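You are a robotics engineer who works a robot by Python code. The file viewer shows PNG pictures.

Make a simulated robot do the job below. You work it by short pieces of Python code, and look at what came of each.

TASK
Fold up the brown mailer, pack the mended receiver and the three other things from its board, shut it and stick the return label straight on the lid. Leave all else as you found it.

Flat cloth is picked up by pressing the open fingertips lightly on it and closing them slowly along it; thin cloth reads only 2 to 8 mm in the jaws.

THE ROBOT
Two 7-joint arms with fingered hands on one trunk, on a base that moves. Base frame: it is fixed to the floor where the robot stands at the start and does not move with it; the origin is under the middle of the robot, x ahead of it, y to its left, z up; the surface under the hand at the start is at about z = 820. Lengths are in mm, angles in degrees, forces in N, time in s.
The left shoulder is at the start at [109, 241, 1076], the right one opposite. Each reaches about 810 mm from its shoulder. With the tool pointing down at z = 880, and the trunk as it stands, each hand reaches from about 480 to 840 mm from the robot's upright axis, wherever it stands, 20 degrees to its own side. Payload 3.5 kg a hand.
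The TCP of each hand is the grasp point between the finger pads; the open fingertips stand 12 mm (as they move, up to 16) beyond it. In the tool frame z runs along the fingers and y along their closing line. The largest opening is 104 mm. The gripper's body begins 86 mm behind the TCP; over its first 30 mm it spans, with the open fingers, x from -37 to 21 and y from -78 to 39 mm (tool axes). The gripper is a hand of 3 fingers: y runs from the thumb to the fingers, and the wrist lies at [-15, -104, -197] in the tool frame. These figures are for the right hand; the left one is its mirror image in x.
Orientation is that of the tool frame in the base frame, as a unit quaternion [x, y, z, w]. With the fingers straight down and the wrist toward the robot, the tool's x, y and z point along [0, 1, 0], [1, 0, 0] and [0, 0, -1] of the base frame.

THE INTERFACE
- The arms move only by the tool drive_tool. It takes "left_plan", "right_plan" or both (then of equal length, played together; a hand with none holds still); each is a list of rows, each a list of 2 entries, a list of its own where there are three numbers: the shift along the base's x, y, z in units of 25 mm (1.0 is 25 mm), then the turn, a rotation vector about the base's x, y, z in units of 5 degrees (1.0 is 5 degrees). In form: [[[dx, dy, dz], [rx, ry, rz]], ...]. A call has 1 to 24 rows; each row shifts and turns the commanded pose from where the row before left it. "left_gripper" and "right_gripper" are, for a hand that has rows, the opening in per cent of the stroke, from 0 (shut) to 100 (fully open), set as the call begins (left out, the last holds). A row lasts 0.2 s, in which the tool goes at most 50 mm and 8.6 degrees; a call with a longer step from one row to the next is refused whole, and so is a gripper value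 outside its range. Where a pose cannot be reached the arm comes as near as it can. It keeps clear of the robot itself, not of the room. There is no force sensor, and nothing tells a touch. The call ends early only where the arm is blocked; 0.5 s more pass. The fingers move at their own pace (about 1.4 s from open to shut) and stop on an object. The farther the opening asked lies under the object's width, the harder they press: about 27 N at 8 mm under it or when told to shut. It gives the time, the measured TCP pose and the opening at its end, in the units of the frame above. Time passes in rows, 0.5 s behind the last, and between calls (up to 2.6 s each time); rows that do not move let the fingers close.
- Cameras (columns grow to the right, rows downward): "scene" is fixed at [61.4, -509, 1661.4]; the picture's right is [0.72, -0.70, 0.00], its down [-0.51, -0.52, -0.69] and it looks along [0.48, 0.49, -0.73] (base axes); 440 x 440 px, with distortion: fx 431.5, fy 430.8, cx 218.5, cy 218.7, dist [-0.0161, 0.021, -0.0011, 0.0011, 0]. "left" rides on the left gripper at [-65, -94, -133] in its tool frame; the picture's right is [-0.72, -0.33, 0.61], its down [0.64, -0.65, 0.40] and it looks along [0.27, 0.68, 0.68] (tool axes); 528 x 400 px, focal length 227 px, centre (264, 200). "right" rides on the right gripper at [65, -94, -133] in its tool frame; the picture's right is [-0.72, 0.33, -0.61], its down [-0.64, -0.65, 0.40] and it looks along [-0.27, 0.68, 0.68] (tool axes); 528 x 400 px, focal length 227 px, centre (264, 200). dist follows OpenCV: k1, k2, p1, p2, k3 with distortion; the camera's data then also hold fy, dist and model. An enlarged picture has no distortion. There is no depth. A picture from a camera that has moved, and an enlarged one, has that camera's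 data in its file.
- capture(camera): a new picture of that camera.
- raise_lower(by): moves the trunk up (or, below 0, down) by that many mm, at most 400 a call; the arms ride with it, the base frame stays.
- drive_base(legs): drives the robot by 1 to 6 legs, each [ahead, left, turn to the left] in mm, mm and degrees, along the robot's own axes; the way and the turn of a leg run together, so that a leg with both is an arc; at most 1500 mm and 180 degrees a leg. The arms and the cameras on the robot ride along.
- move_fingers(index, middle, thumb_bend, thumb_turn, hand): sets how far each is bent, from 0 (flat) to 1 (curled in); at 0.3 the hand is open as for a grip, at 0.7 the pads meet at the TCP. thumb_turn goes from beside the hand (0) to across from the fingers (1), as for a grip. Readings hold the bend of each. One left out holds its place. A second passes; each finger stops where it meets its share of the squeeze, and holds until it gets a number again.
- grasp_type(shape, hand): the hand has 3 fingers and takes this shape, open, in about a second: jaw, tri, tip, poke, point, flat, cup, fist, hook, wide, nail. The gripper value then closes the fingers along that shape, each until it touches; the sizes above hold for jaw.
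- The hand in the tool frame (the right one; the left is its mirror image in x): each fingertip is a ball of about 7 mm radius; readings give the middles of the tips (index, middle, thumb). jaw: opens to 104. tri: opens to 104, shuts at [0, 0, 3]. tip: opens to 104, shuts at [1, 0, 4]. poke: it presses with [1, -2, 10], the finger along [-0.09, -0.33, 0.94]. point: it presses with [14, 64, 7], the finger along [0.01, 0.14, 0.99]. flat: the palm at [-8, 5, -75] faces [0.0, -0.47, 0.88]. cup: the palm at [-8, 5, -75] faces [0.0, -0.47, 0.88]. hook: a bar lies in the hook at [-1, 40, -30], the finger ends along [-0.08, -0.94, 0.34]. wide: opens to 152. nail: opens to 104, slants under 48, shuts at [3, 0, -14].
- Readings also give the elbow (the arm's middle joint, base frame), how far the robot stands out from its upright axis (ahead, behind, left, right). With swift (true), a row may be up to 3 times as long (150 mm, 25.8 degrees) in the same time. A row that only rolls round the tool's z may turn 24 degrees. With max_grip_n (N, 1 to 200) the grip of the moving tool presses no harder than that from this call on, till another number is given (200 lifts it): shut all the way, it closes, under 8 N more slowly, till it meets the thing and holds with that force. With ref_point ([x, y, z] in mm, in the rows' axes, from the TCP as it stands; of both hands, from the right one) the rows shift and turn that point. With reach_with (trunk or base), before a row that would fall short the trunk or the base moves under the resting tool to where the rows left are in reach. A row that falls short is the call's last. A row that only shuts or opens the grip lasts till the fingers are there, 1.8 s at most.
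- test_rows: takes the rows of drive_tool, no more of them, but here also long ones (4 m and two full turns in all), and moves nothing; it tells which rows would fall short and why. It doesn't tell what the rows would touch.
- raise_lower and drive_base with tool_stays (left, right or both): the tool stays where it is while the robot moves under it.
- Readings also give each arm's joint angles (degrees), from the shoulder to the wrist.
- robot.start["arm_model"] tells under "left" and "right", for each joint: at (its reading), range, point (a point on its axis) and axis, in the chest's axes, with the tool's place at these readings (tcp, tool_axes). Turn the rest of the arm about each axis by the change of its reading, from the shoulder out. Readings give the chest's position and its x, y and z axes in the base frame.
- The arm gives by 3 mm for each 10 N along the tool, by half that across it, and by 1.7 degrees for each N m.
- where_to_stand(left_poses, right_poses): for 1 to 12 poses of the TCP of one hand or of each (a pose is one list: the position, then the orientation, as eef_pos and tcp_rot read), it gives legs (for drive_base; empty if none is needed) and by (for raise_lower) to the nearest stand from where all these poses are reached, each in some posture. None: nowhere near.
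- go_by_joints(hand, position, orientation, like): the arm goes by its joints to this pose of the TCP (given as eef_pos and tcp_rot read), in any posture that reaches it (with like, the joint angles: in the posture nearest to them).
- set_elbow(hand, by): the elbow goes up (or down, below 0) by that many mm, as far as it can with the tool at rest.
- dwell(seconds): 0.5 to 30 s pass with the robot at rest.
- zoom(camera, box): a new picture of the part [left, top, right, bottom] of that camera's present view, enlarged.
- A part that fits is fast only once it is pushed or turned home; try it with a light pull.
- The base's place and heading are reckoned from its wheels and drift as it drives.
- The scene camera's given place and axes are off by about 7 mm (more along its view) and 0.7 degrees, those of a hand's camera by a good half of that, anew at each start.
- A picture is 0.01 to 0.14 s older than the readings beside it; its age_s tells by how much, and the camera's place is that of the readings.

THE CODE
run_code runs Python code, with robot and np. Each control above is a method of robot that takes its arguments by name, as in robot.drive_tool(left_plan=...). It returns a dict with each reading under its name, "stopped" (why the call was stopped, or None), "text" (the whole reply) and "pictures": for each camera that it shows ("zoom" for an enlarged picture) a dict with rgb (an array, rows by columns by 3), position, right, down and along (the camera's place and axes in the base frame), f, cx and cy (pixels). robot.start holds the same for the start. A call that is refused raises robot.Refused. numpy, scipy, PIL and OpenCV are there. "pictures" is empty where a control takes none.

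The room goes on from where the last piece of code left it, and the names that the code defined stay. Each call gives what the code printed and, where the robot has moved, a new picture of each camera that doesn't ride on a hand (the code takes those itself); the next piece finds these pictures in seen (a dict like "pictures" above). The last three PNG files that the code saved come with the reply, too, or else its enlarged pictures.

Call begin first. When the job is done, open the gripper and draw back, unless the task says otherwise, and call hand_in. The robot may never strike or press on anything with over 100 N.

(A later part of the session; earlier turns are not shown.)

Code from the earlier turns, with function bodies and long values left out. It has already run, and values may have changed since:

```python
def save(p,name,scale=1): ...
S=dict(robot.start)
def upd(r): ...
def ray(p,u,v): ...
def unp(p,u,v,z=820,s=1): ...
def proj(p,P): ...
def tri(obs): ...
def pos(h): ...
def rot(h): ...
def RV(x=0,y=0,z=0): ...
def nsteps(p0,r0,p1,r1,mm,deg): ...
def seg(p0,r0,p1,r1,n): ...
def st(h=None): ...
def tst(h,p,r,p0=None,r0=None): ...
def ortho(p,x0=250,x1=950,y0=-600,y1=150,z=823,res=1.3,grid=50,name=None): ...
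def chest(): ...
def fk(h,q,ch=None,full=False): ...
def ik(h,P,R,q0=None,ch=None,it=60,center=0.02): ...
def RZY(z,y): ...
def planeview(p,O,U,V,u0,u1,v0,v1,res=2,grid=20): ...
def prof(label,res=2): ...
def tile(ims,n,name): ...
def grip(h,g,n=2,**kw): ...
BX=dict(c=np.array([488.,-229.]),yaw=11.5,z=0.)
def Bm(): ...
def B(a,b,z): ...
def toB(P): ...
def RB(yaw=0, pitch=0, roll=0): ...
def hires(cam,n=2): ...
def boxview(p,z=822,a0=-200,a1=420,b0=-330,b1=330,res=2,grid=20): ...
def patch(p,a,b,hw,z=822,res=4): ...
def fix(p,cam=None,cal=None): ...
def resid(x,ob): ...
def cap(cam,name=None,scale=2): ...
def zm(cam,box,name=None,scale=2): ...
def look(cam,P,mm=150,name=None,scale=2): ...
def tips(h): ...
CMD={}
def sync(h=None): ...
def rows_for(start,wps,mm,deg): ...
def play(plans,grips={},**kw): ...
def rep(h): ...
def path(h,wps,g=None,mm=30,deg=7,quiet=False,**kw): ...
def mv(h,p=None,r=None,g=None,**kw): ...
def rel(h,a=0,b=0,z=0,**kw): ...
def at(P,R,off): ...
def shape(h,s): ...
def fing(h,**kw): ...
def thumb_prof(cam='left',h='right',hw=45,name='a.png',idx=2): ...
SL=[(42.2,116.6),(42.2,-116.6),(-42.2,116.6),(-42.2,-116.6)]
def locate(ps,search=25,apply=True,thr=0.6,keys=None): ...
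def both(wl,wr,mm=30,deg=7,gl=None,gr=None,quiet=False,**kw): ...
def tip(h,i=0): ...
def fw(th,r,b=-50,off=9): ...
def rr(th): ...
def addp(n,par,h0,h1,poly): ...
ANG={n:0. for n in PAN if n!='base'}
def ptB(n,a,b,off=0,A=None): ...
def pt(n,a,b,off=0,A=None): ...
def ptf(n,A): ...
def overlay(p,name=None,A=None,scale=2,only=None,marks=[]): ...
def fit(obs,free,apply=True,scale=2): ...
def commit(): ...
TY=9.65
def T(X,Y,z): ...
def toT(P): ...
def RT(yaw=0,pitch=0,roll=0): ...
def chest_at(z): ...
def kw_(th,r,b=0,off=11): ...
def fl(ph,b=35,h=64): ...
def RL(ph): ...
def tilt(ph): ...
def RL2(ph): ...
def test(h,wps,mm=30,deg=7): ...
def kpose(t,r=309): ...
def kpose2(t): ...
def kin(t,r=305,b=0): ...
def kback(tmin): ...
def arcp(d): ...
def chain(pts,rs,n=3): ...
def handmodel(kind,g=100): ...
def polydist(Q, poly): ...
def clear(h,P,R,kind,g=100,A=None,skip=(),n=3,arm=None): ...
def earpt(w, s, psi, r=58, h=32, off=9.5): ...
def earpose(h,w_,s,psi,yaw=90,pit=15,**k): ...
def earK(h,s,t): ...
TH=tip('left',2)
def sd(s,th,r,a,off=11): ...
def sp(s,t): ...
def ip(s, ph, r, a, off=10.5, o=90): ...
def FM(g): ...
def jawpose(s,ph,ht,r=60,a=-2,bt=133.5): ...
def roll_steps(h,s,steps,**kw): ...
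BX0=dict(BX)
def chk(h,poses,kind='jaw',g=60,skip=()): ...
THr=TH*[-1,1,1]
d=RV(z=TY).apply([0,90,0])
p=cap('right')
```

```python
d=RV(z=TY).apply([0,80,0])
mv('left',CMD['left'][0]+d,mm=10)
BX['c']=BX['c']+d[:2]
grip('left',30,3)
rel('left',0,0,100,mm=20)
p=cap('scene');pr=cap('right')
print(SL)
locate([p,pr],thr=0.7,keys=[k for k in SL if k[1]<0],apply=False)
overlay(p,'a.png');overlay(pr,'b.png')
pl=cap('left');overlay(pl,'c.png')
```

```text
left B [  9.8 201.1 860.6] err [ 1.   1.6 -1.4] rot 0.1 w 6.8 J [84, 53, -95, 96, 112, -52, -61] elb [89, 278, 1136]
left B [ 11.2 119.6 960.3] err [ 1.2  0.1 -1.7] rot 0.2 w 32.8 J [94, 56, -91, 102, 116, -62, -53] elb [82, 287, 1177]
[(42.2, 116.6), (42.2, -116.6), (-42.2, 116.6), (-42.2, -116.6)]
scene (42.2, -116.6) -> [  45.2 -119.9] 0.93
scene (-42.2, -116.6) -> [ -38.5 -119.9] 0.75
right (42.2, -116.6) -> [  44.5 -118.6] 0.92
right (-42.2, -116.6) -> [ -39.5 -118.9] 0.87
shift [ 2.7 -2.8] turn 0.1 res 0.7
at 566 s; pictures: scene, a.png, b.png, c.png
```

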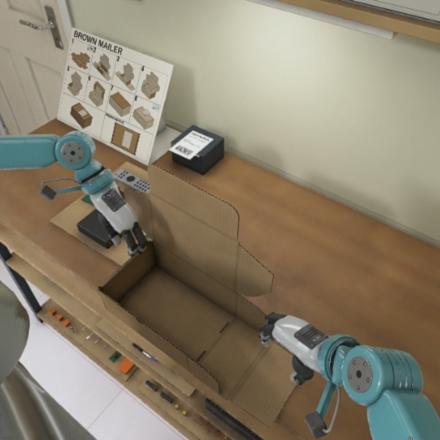

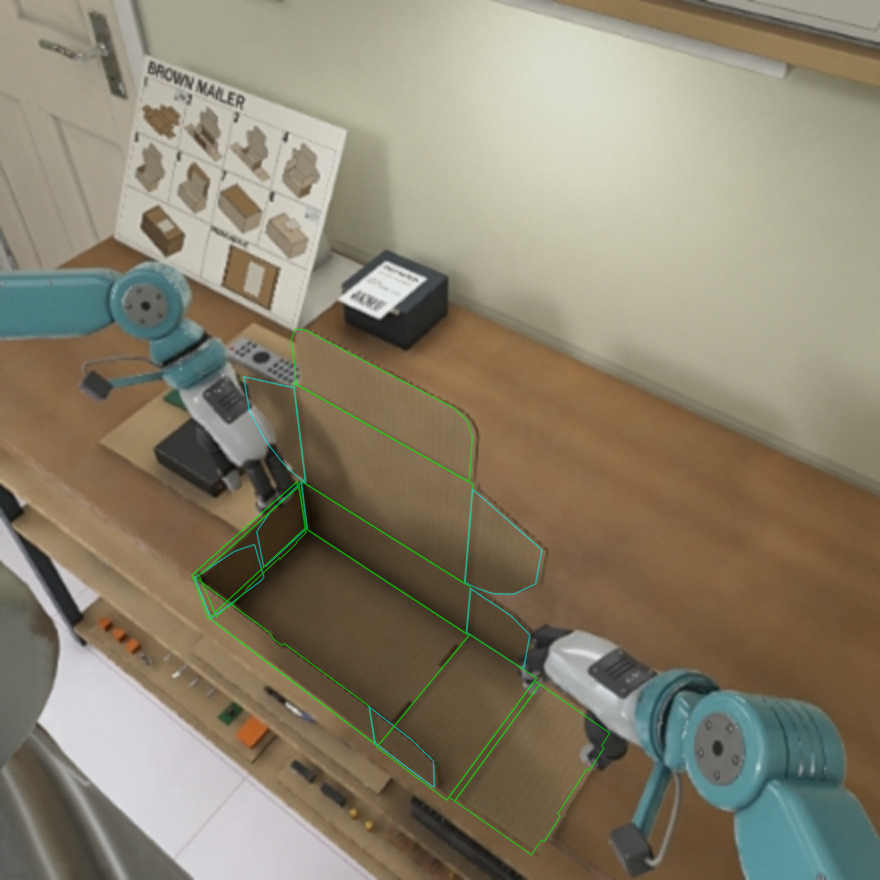

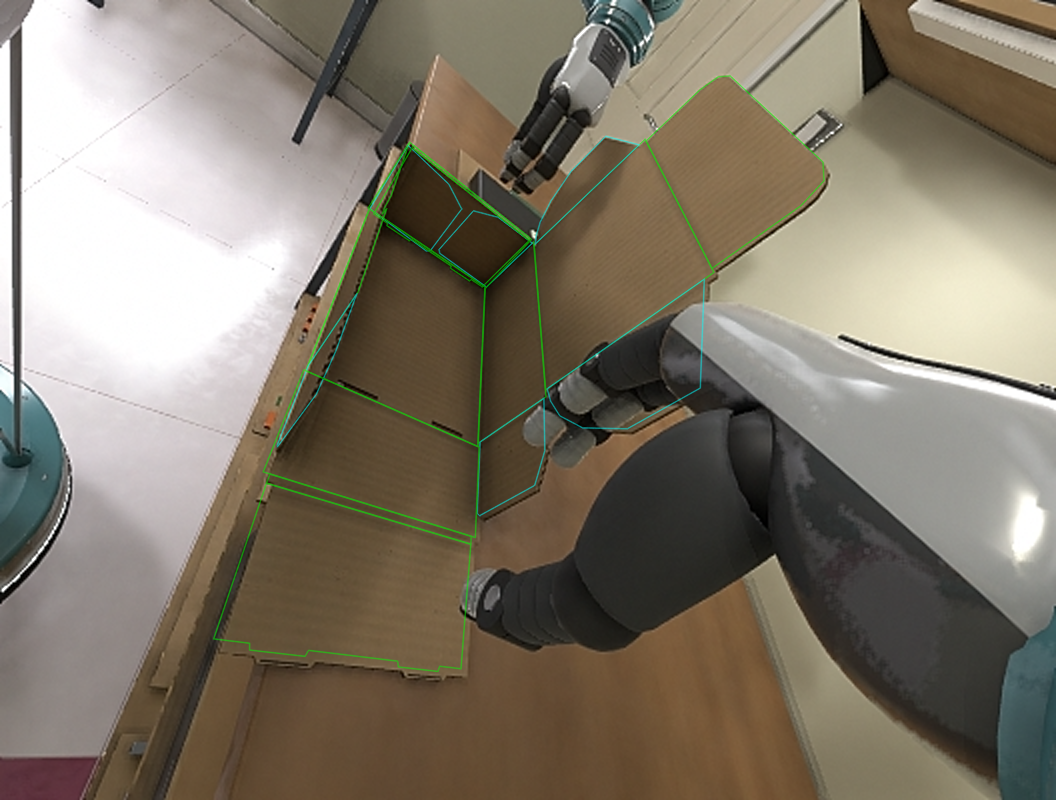

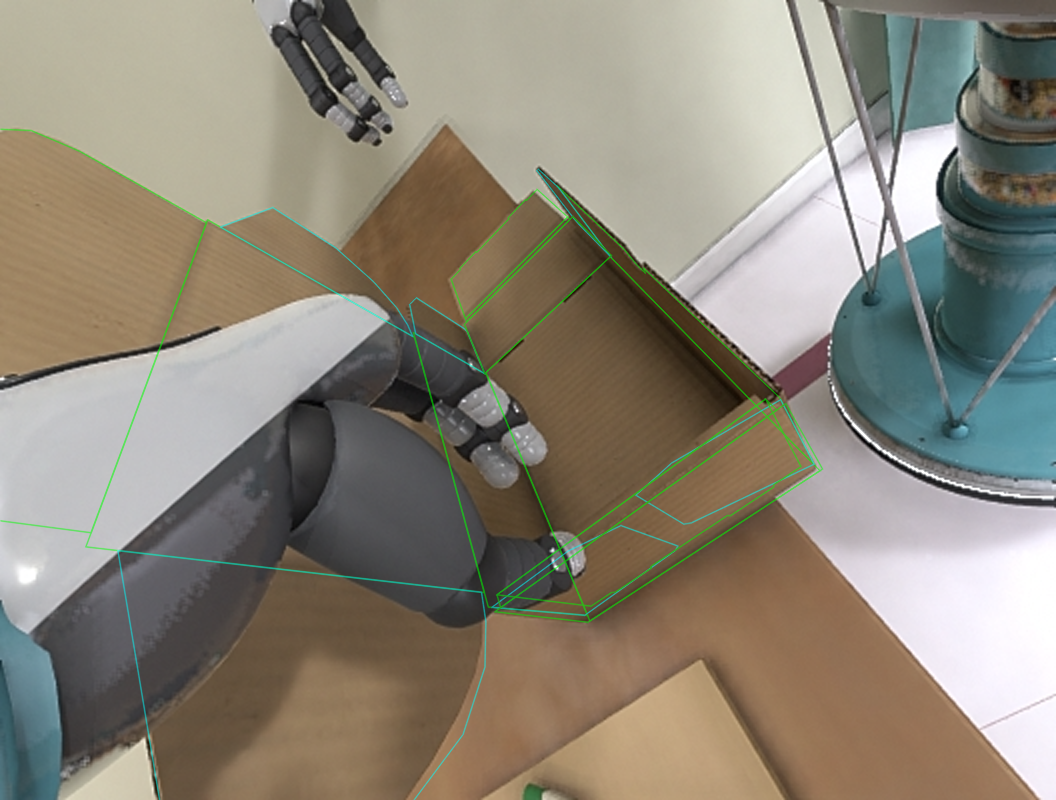

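```python
BX['c']=B(2.6,-2.6,0)[:2];print(BX,toT(B(0,0,0)))
Ph=B(2,28,828);Rh=RB(-75)
print(clear('left',B(2,28,834),Rh,'jaw',100,skip=('base',),n=4))
mv('left',B(-5,28,975),Rh,g=100,quiet=True)
mv('left',B(2,28,850),Rh,mm=25,quiet=True)
mv('left',Ph,Rh,mm=6)
mv('right',B(-70,-230,1000),RB(90,15))
shape('right','point');sync('right')
print(tip('right',0))
for t in (-18,20,60,100,138):
    P,R_=earpose('right',-1,-1,t);print(t,toB(P),clear('right',P,R_,'point',A={**ANG,'eFR':max(t,0)},n=3))
ANGs=dict(ANG)
for t in (-18,20,60,100,138):
    P,R_=earK('right',-1,t);print(t,toB(P),clear('right',P,R_,'point',A={**ANG,'eKR':max(t,0),'eFR':95},n=3))
ANG.update(ANGs)
pr=cap('right');overlay(pr,'b.png')
```

```text
{'c': array([334.8, -81.4]), 'yaw': np.float64(8.774284283066933), 'z': 0.0} [377.2  63.1   0. ]
middle-table 2 index-table 4 thumb-table 4 thumb-eFL 17
left B [  3.9  28.7 833.4] err [1.9 0.7 5.4] rot 1.3 w 97.3 J [85, 43, -104, 103, 87, -33, -20] elb [133, 247, 1129]
right B [ -72.1 -229.   991.6] err [-2.1  1.  -8.4] rot 0.3 w 55.8 J [100, 69, -100, 121, 129, -46, -57] elb [178, -697, 1188]
[13.5 66.6 -1.8]
-18 [ -93.  -235.6  836.5] middle-eFR 12 index-eFR 12 index-table 23
20 [ -55.1 -241.1  836.5] index-eFR 0 index-oR 20 thumb-eFR 22
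60 [ -20.6 -220.6  836.5] index-eFR 3 index-oR 20 index-table 23
100 [  -7.3 -182.6  836.5] index-eFR 4 index-oR 20 index-base 20
138 [ -20.2 -146.6  836.5] index-eFR 3 index-base 20 index-table 23
-18 [ 122.8 -235.6  836.5] index-eKR 15 thumb-eKR 17 index-table 23
20 [  81.6 -241.1  836.5] index-eKR 1 thumb-eKR 19 index-oR 20
60 [  47.  -220.6  836.5] index-eKR 4 index-oR 20 index-table 23
100 [  29.5 -183.4  836.5] index-eKR 4 index-eFR 18 index-oR 20
138 [  26.2 -147.7  836.5] index-eKR 3 thumb-eFR 14 index-base 20
at 574 s; pictures: scene, b.png
```

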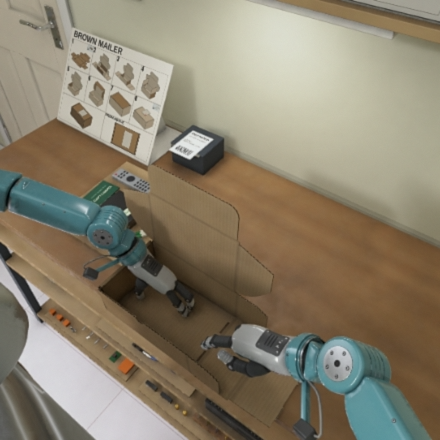

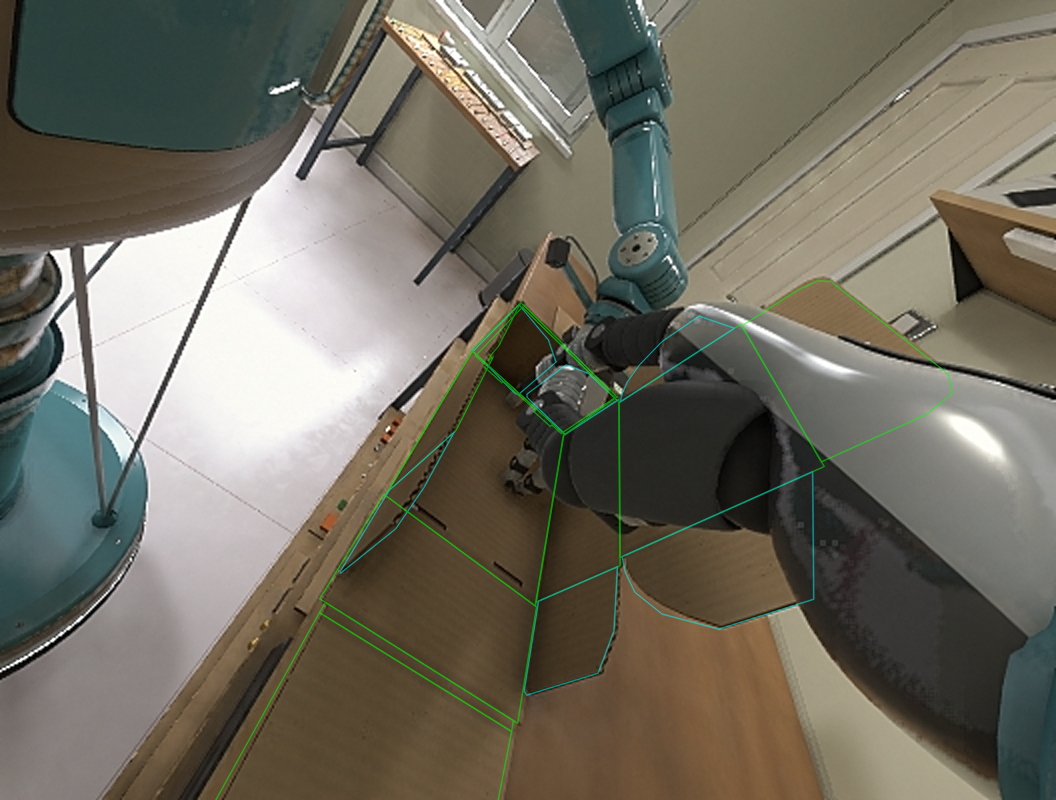

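```python
robot.dwell(seconds=0.5);upd(robot.dwell(seconds=0.5));sync('right');print(tip('right',0))
P,R_=earpose('right',-1,-1,-20)
mv('right',P+[0,0,110],R_,quiet=True)
mv('right',P,R_,mm=20)
path('right',[earpose('right',-1,-1,t) for t in list(range(-10,131,10))+[137]],mm=12)
pl=look('left',B(-40,-120,860),120,'a.png')
path('right',[earpose('right',-1,-1,t) for t in range(130,55,-10)],mm=14)
pl=cap('left');overlay(pl,'b.png',A={**ANG,'eFR':95})
```

```text
[14.  62.4 -0.7]
right B [ -94.6 -232.2  839.1] err [-0.3 -1.4  0.4] rot 0.4 w 0.0 J [79, 65, -105, 114, 126, -32, -77] elb [183, -688, 1131]
right B [ -18.2 -145.9  839.6] err [ 0.8 -2.2  0.9] rot 0.3 w 96.1 J [83, 44, -105, 99, 128, -30, -70] elb [258, -601, 1119]
right B [ -21.3 -218.2  840.5] err [-0.4 -1.5  0.9] rot 0.3 w 96.1 J [79, 55, -100, 98, 132, -39, -80] elb [225, -645, 1119]
at 586 s; pictures: scene, a.png, b.png
```

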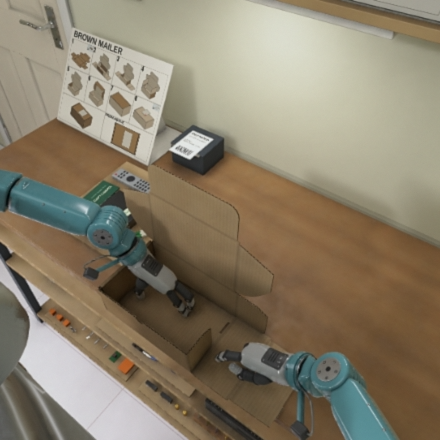

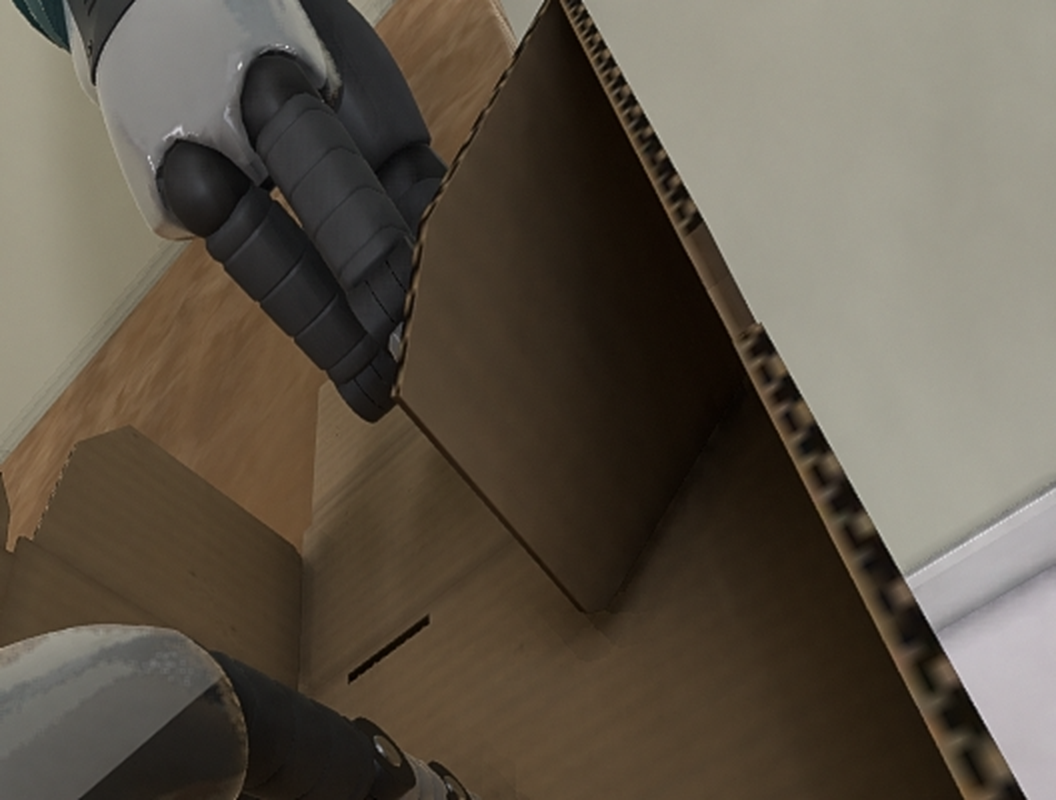

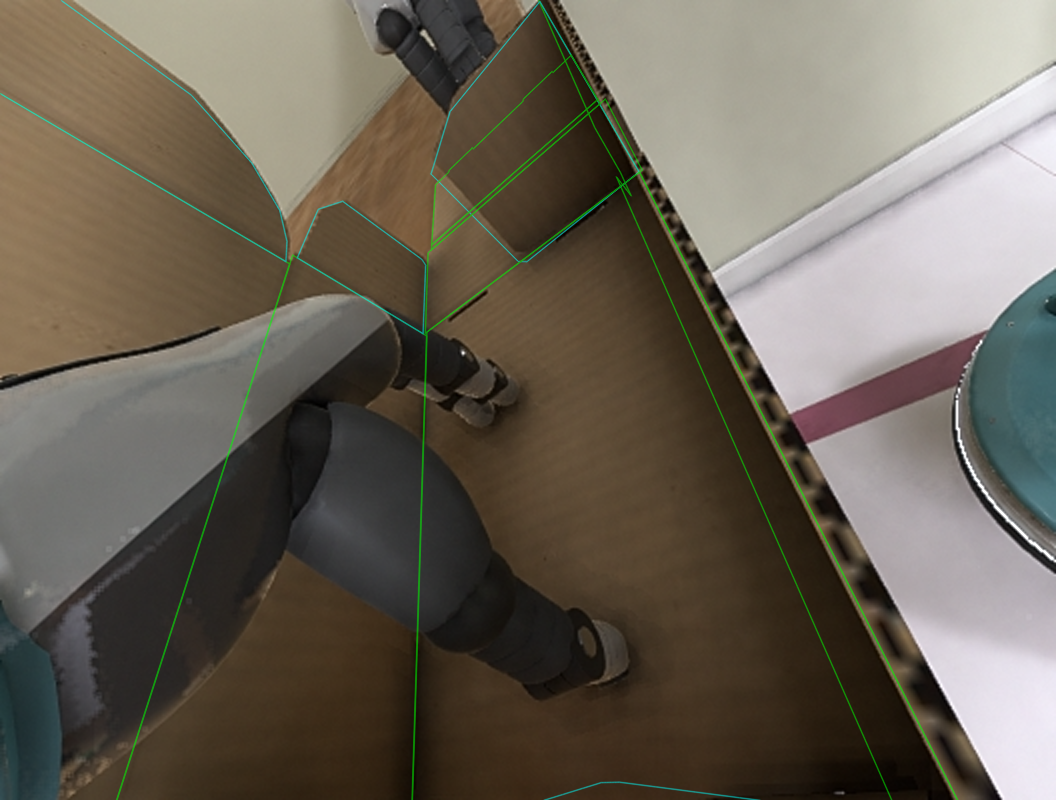

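```python
ANG['eFR']=94
R_=RB(90,15);tp=tip('right',0)
wps=[at(B(-20,-222,856),R_,tp),at(B(60,-222,856),R_,tp),at(B(106,-222,856),R_,tp),earK('right',-1,-18)]
ANG['K']=87.5
for P,Rr in wps: print(toB(P),clear('right',P,Rr,'point',n=3), ik('right',P,Rr)[1:4])
path('right',wps,mm=20)
wps=[earK('right',-1,t) for t in list(range(-10,131,10))+[138]]
path('right',wps,mm=12)
pl=cap('left');overlay(pl,'a.png',A={**ANG,'eKR':138})
path('right',[earK('right',-1,t) for t in range(130,65,-10)],mm=14)
ANG['K']=87.5
pl=cap('left');overlay(pl,'b.png',A={**ANG,'eKR':92})
```

```text
[  -6.8 -282.   840.1] index-iR 23 index-sR 24 index-oR 26 (np.float64(3.8131724593878115e-13), np.float64(4.614094480501847e-14), 38.2140983373331)
[  73.2 -282.   840.1] index-iR 23 index-sR 24 index-oR 26 (np.float64(1.9691137908567693e-13), np.float64(3.4858997291323417e-14), 40.292085624344764)
[ 119.2 -282.   840.1] index-table 26 index-eKR 29 index-oR 34 (np.float64(2.4116620165382783e-13), np.float64(2.4634642335140937e-14), 38.098877789159886)
[ 122.5 -231.8  839.6] thumb-eKR 17 index-eKR 18 index-table 26 (np.float64(2.1268859807002749e-13), np.float64(5.0744102129100514e-14), 42.85347596976717)
right B [ 124.8 -233.3  840.5] err [ 2.3 -1.6  0.9] rot 0.2 w 96.1 J [77, 29, -85, 44, 136, -67, -94] elb [278, -528, 1090]
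right B [  28.4 -145.7  840.4] err [ 1.2 -1.7  0.8] rot 0.3 w 0.1 J [86, 43, -109, 98, 112, -16, -42] elb [262, -594, 1128]
right B [  42.5 -209.7  839.3] err [ 0.  -1.6 -0.3] rot 0.2 w 0.1 J [74, 44, -88, 80, 130, -50, -81] elb [247, -602, 1091]
at 597 s; pictures: scene, a.png, b.png
```

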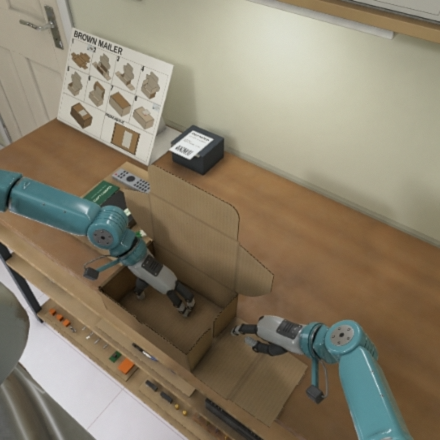

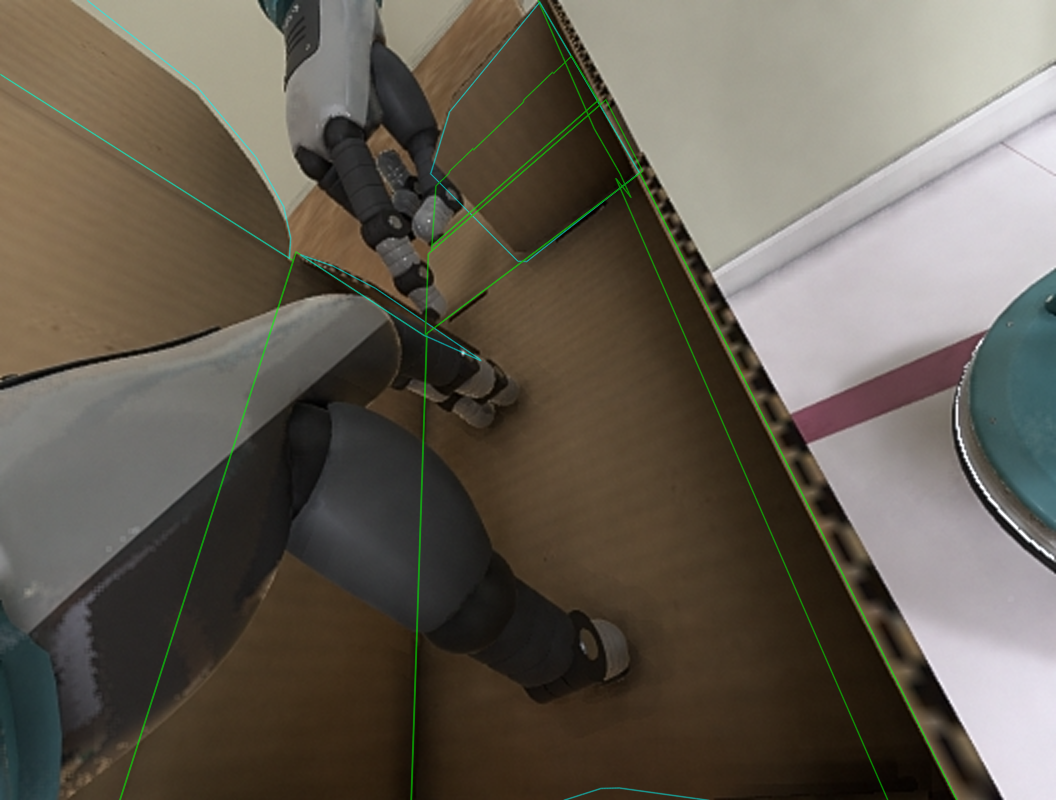

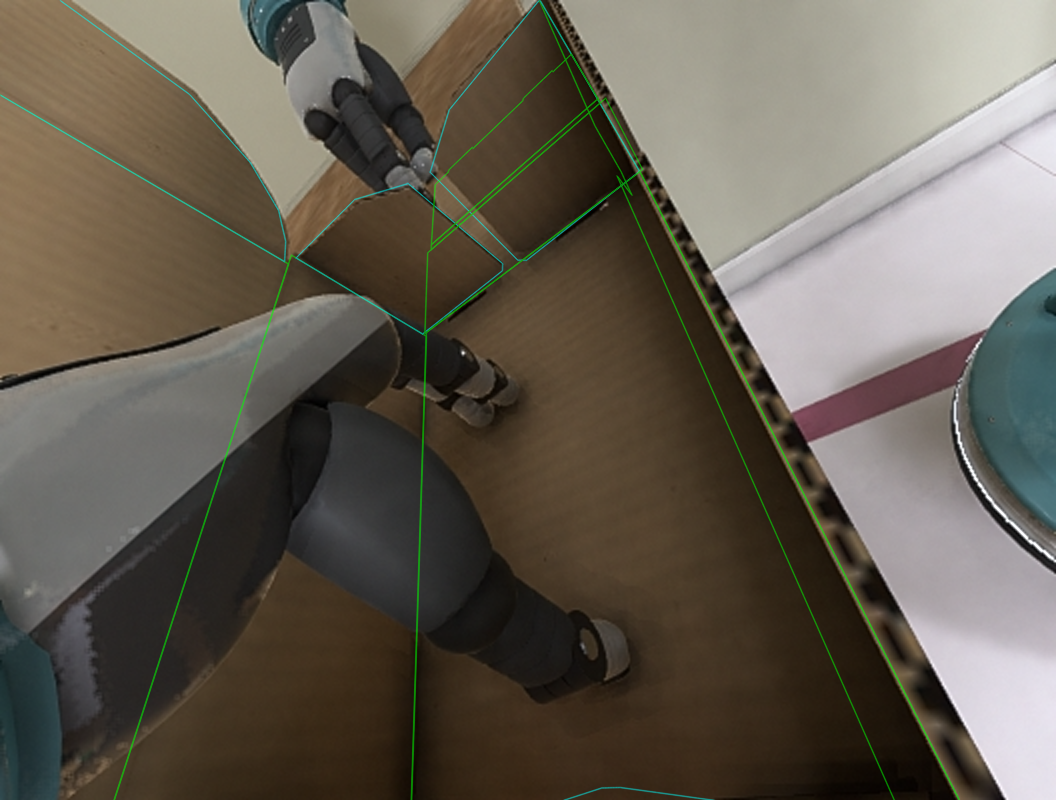

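```python
ANG['eKR']=93
for b_ in (40,48,55,62):
    print(b_,clear('left',B(6,b_,834),RB(-75),'jaw',55,skip=('base',),A={**ANG,'oR':90,'sR':45,'iR':45},n=7))
mv('right',CMD['right'][0]+Bm().apply([-30,-60,20]),quiet=True)
mv('right',B(-60,-330,930),RB(78,13))
shape('right','nail');grip('right',46,3);fing('right',index=0,middle=0);fing('right',index=0,middle=0);upd(robot.dwell(seconds=1));print(S['right_bend'],S['right_fingertips'])
sync('right')
pr=cap('right');overlay(pr,'b.png')
```

```text
40 middle-table 2 index-table 4 thumb-table 4 thumb-eFL 18 palm-sL 19 palm-iL 20 thumb-iL 23
48 middle-table 2 index-table 4 thumb-table 4 thumb-eFL 10 thumb-iL 15 palm-sL 16 palm-iL 17
55 middle-table 2 thumb-eFL 3 index-table 4 thumb-table 4 thumb-iL 8 palm-sL 14 thumb-eKL 15
62 thumb-eFL -4 thumb-iL 1 middle-table 2 index-table 4 thumb-table 4 thumb-eKL 9 thumb-sL 9
right B [ -58.9 -329.9  932.6] err [1.1 0.1 2.6] rot 0.6 w 0.1 J [77, 82, -85, 115, 127, -47, -68] elb [117, -731, 1166]
right [0.35, 0.75, 0.38, 1.0] [[9.6, 58.4, -8.3], [-9.4, 12.2, -19.0], [1.1, -31.7, -14.2]]
right [0.07, 0.29, 0.38, 1.0] [[11.1, 90.3, -19.0], [-10.9, 61.6, -3.3], [1.1, -31.7, -14.2]]
[0.0, 0.13, 0.38, 1.0] [[12.2, 96.4, -25.3], [-10.7, 88.4, -9.1], [1.1, -31.7, -14.2]]
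at 608 s; pictures: scene, b.png
```

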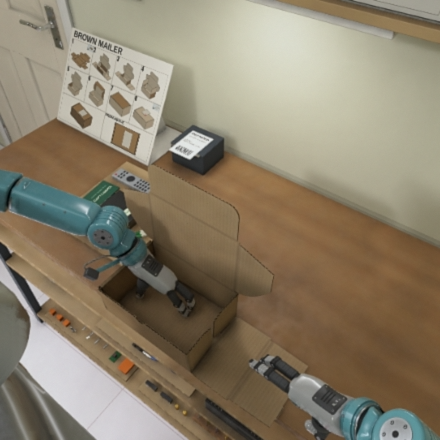

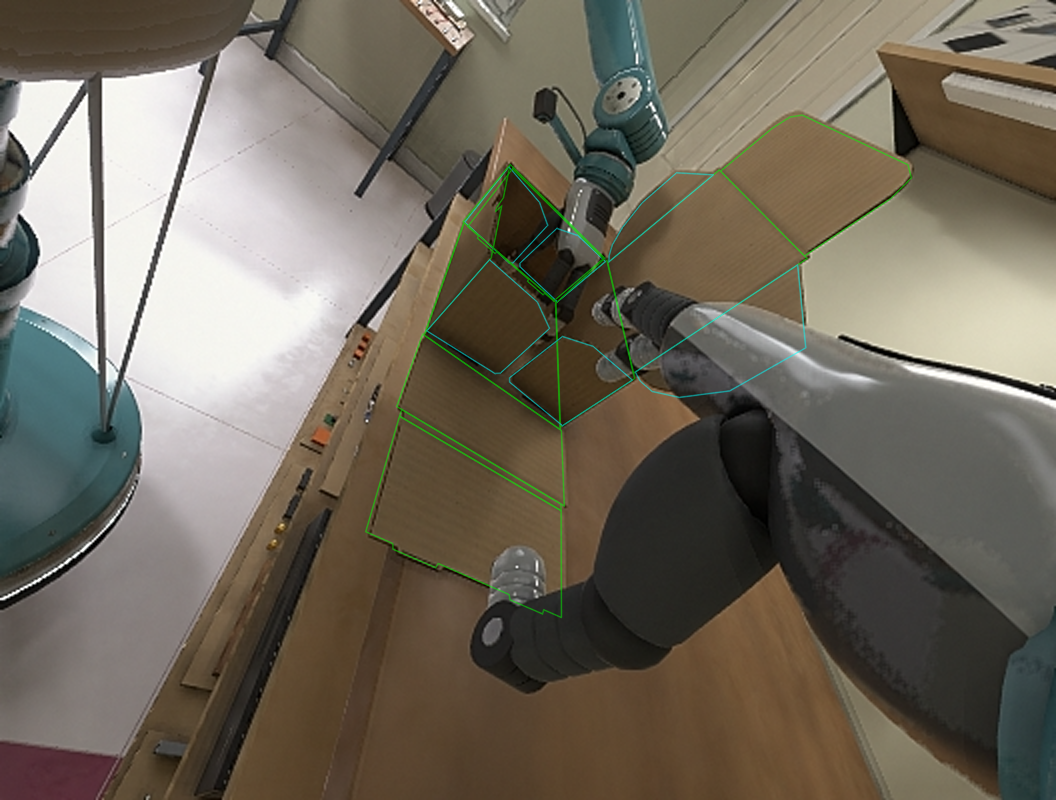

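```python
rel('left',0,0,16,quiet=True)
mv('left',B(6,44,844),RB(-75),g=55,quiet=True);grip('left',55,2)
mv('left',B(6,44,827.5),RB(-75),mm=6)
r=upd(robot.set_elbow(hand='right',by=-70));print(S['right_elbow'],S['right_joint angles']);sync('right')
fing('right',index=0,middle=0)
TH=tip('right',2);print(TH)
R_=RB(78,13)
for P in [B(-68,-324,850),B(-68,-324,809),B(-67.5,-296,809)]:
    print(clear('right',*at(P,R_,TH),'scoop',n=4))
mv('right',*at(B(-68,-324,850),R_,TH),mm=20)
pr=cap('right');overlay(pr,'a.png',marks=[B(-68,-324,809)])
print(toB(tips('right')))
```

```text
left B [  8.5  43.3 834.2] err [ 2.5 -0.7  6.7] rot 0.5 w 56.1 J [86, 44, -104, 102, 91, -34, -24] elb [126, 254, 1130]
[100.9, -717.9, 1096.9] [23.6, 72.5, -22.3, 114.7, 113.2, -60.0, -58.5]
right [0.0, 0.0, 0.38, 1.0] [[12.2, 96.4, -25.3], [-10.7, 105.6, -19.9], [1.1, -31.7, -14.2]]
[  1.1 -31.7 -14.2]
thumb-table 22 thumb-iR 26 middle-oR 57 index-oR 58
thumb-table -19 middle-oR 16 thumb-iR 17 index-oR 17
thumb-table -19 thumb-iR 3 middle-oR 16 index-oR 17
right B [ -60.  -289.6  842.4] err [-0.2  1.3 -0.9] rot 0.2 w 113.3 J [22, 61, -31, 111, 100, -55, -59] elb [106, -692, 1042]
[[ -53.3 -200.7  888.7]
 [ -28.8 -195.6  885.5]
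 [ -68.2 -322.7  849.1]]
at 617 s; pictures: scene, a.png
```

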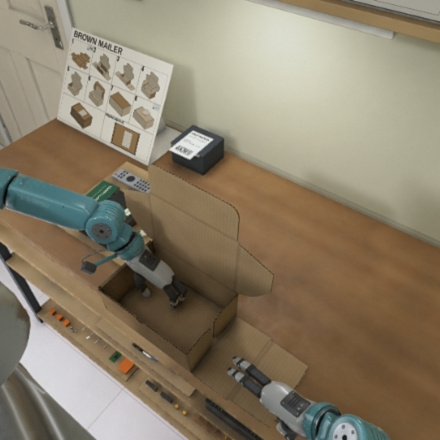

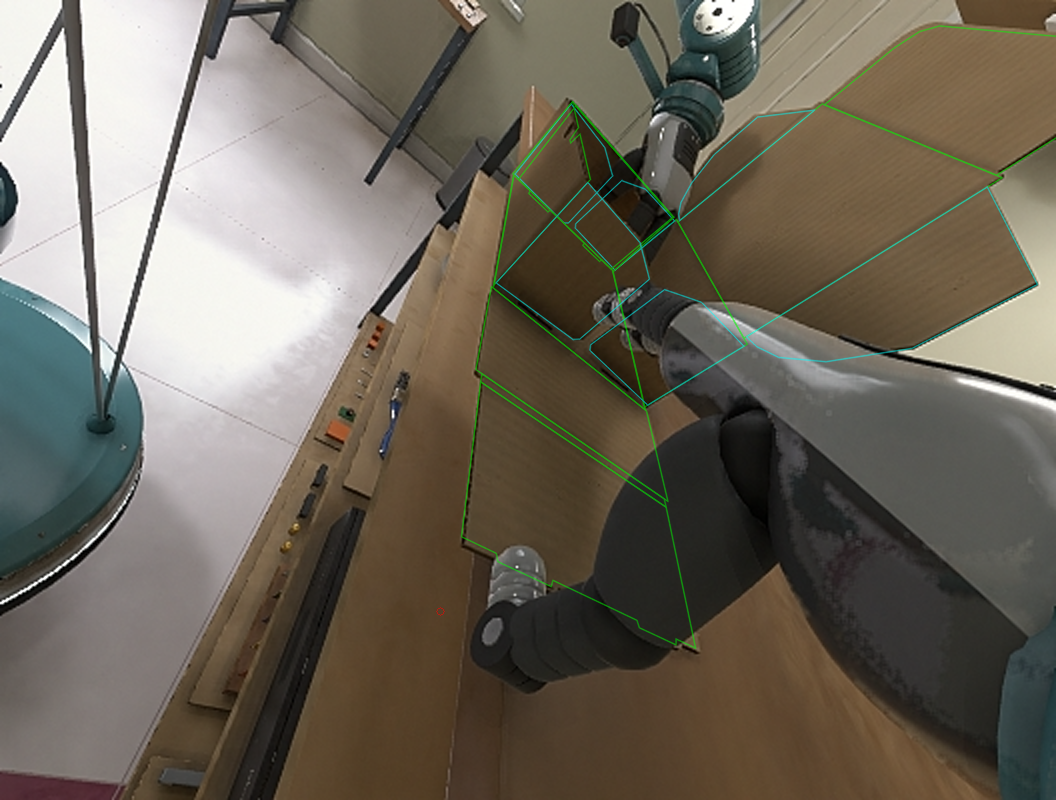

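```python
print(toB(unp(pr,503,760,820.5,2)),toB(unp(pr,505,720,820.5,2)))
R_=RB(78,13)
mv('right',*at(B(-69,-324,809),R_,TH),mm=10,quiet=True)
mv('right',*at(B(-68.5,-296,809),R_,TH),mm=8)
wps=[at(sd(-1,t,172,a),R_,TH) for t,a in [(4,-68),(10,-66),(16,-62),(23,-56),(30,-50)]]
path('right',wps,mm=10)
pr=cap('right');overlay(pr,'a.png',A={**ANG,'oR':30})
print(toB(tips('right')))
for t in (30,45,60,75,90,95):
    print(t,clear('right',*sp(-1,t),'scoop',A={**ANG,'oR':min(t,90)},n=5))
```

```text
[ -45.3 -363.8  820.5] [ -45.4 -353.9  820.5]
right B [ -60.5 -261.9  802.3] err [-0.2  1.   0. ] rot 0.3 w 113.3 J [22, 54, -35, 108, 93, -53, -59] elb [106, -669, 1010]
right B [ -41.7 -241.7  892.3] err [ 0.1  2.6 -1. ] rot 0.2 w 113.9 J [32, 55, -34, 116, 92, -60, -44] elb [140, -669, 1030]
[[ -35.  -152.9  938.6]
 [ -10.5 -147.7  935.4]
 [ -49.9 -274.8  899. ]]
30 thumb-iR 1 index-eFR 41 middle-eFR 41 middle-eKR 47 palm-iR 54
45 thumb-iR 1 palm-iR 52 index-eFR 59 middle-eFR 62 middle-eKR 66
60 thumb-iR 1 palm-iR 49 thumb-sR 64 index-iR 65 middle-iR 68
75 thumb-iR 1 palm-iR 47 index-iR 60 thumb-sR 61 middle-iR 65
90 thumb-iR 1 palm-iR 46 index-iR 56 thumb-sR 59 middle-iR 61
95 thumb-iR -6 palm-iR 46 thumb-sR 58 thumb-oR 64 index-iR 66
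at 623 s; pictures: scene, a.png
```

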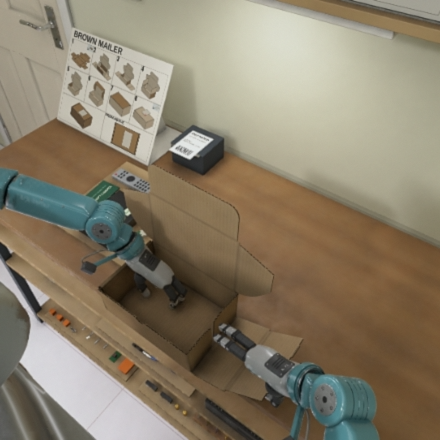

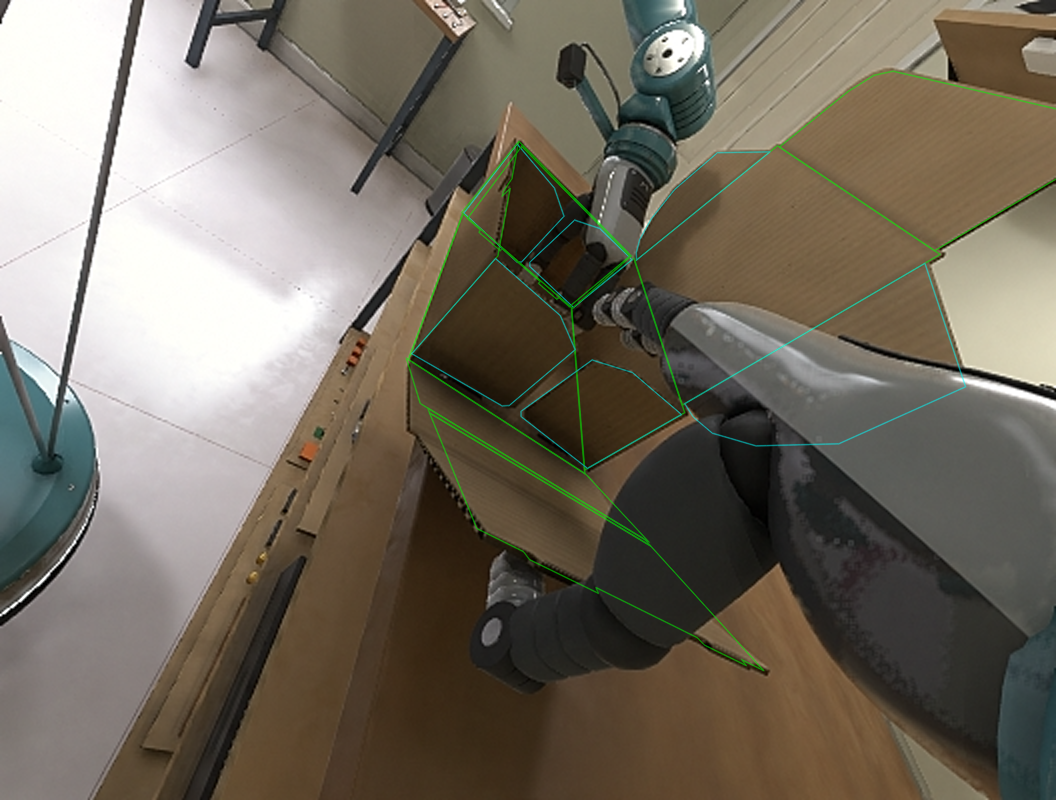

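```python
def hsph(h,P,R,kind,g):
    hm=handmodel(kind,g);return {k:(R.apply(s[:,:3]*([-1,1,1] if h=='left' else [1,1,1]))+P,s[:,3]) for k,s in hm.items()}
def hh(L,Rr,n=2):
    a=hsph('left',*L);b=hsph('right',*Rr);res=[]
    for k,(c,r) in a.items():
        for k2,(c2,r2) in b.items():
            res.append((float((np.linalg.norm(c[:,None]-c2[None],axis=2)-r[:,None]-r2[None]).min()),k,k2))
    res.sort();return ' '.join('L%s-R%s %.0f'%(k,m,d) for d,k,m in res[:n])
Lh=(pos('left'),rot('left'),'jaw',55)
def ipp(s,ph): return at(ip(s,ph,66,-12),RB(-s*90,np.interp(ph,[0,75],[13,30])),TH)
print(hh(Lh,(*sp(-1,95),'scoop',46)))
for ph in (10,30,50,65,75): print(ph,toB(ip(-1,ph,66,-12)),hh(Lh,(*ipp(-1,ph),'scoop',46)),clear('right',*ipp(-1,ph),'scoop',A={**ANG,'oR':90,'sR':ph/2,'iR':ph/2},n=3))
path('right',[sp(-1,t) for t in (38,46,54,62,70,78,86,95)],mm=12)
pl=cap('left');overlay(pl,'a.png',A={**ANG,'oR':85,'sR':10,'iR':10})
pr=cap('right');overlay(pr,'b.png',A={**ANG,'oR':85,'sR':10,'iR':10})
```

```text
Lwrist-Rmiddle 67 Lpalm-Rmiddle 79
10 [ -12.  -121.3  984.3] Lwrist-Rmiddle 71 Lwrist-Rindex 83 thumb-iR 1 palm-iR 48 index-iR 55
30 [-12.  -97.4 979.7] Lwrist-Rmiddle 54 Lwrist-Rindex 65 thumb-iR 1 thumb-sR 51 palm-iR 54
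50 [-12.  -76.4 967.4] Lwrist-Rmiddle 38 Lwrist-Rindex 49 thumb-iR 0 thumb-sR 42 thumb-oR 49
65 [-12.  -64.1 953.9] Lwrist-Rmiddle 28 Lwrist-Rindex 39 thumb-iR 0 thumb-sR 36 thumb-oR 44
75 [-12.  -58.  943.4] Lwrist-Rmiddle 22 Lwrist-Rindex 34 thumb-iR 0 thumb-sR 34 wrist-dR 41
right B [-15.2 -85.5 976.1] err [-1.3  0.4 -1. ] rot 0.2 w 113.9 J [59, 28, -46, 106, 85, -74, -30] elb [250, -530, 1028]
at 627 s; pictures: scene, a.png, b.png
```

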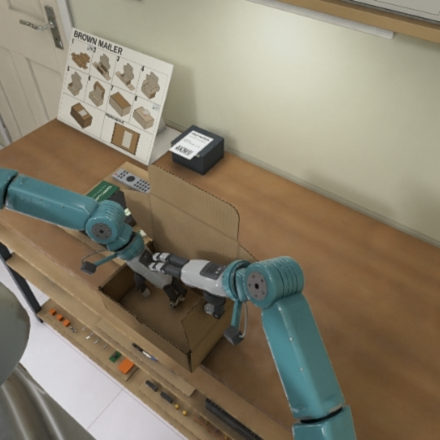

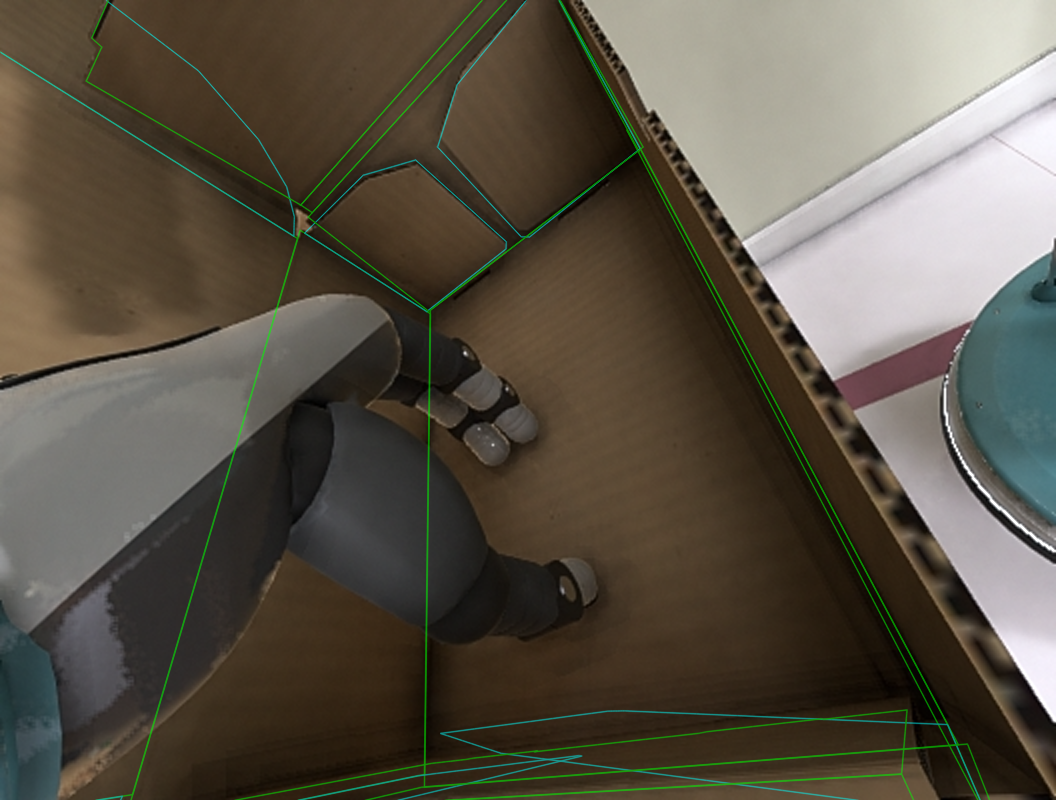

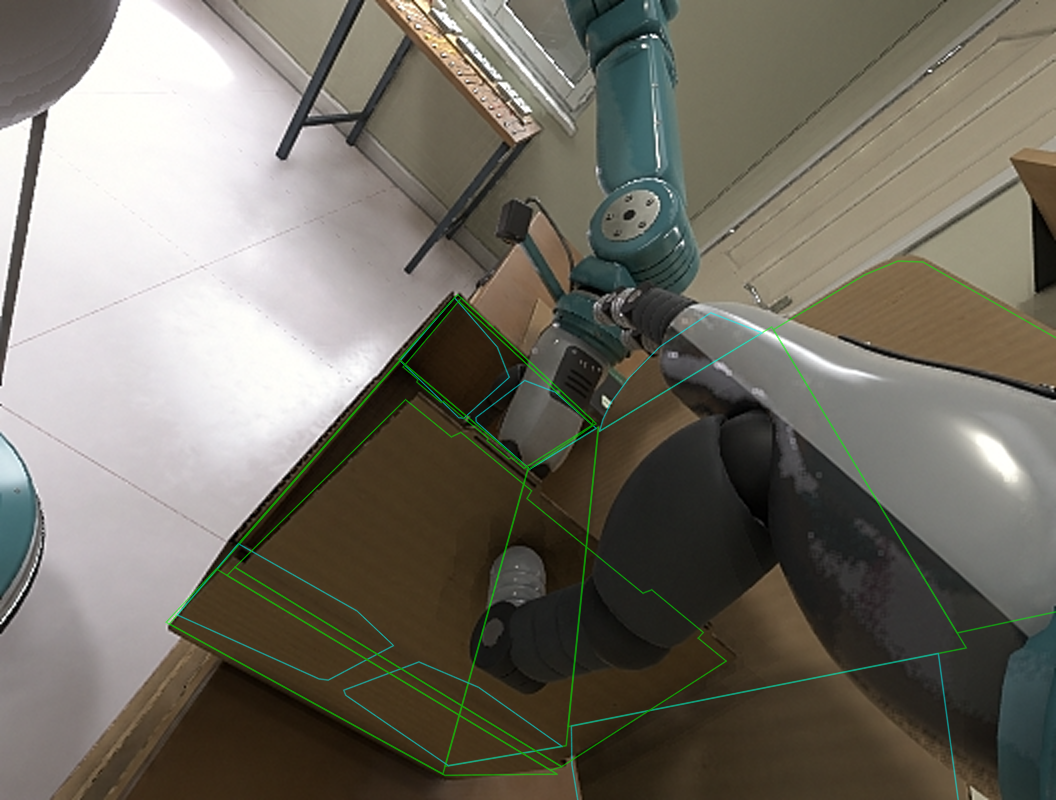

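```python
path('right',[ipp(-1,ph) for ph in (15,25,35,45)],mm=10)
pr=cap('right');overlay(pr,'a.png',A={**ANG,'oR':85,'sR':27,'iR':27})
path('right',[ipp(-1,ph) for ph in (55,65,75)],mm=8)
pr=cap('right');overlay(pr,'b.png',A={**ANG,'oR':85,'sR':41,'iR':41})
p=look('scene',B(0,-80,900),200);overlay(p,'c.png',A={**ANG,'oR':85,'sR':41,'iR':41})
```

```text
right B [-11.  -45.1 969.7] err [-0.1  1.4 -0.8] rot 0.3 w 113.9 J [53, 24, -45, 103, 86, -66, -35] elb [235, -516, 1002]
right B [-10.  -22.7 946. ] err [ 0.9  0.8 -0.9] rot 0.4 w 113.7 J [48, 21, -44, 100, 88, -60, -44] elb [219, -505, 978]
at 630 s; pictures: scene, a.png, b.png, c.png
```

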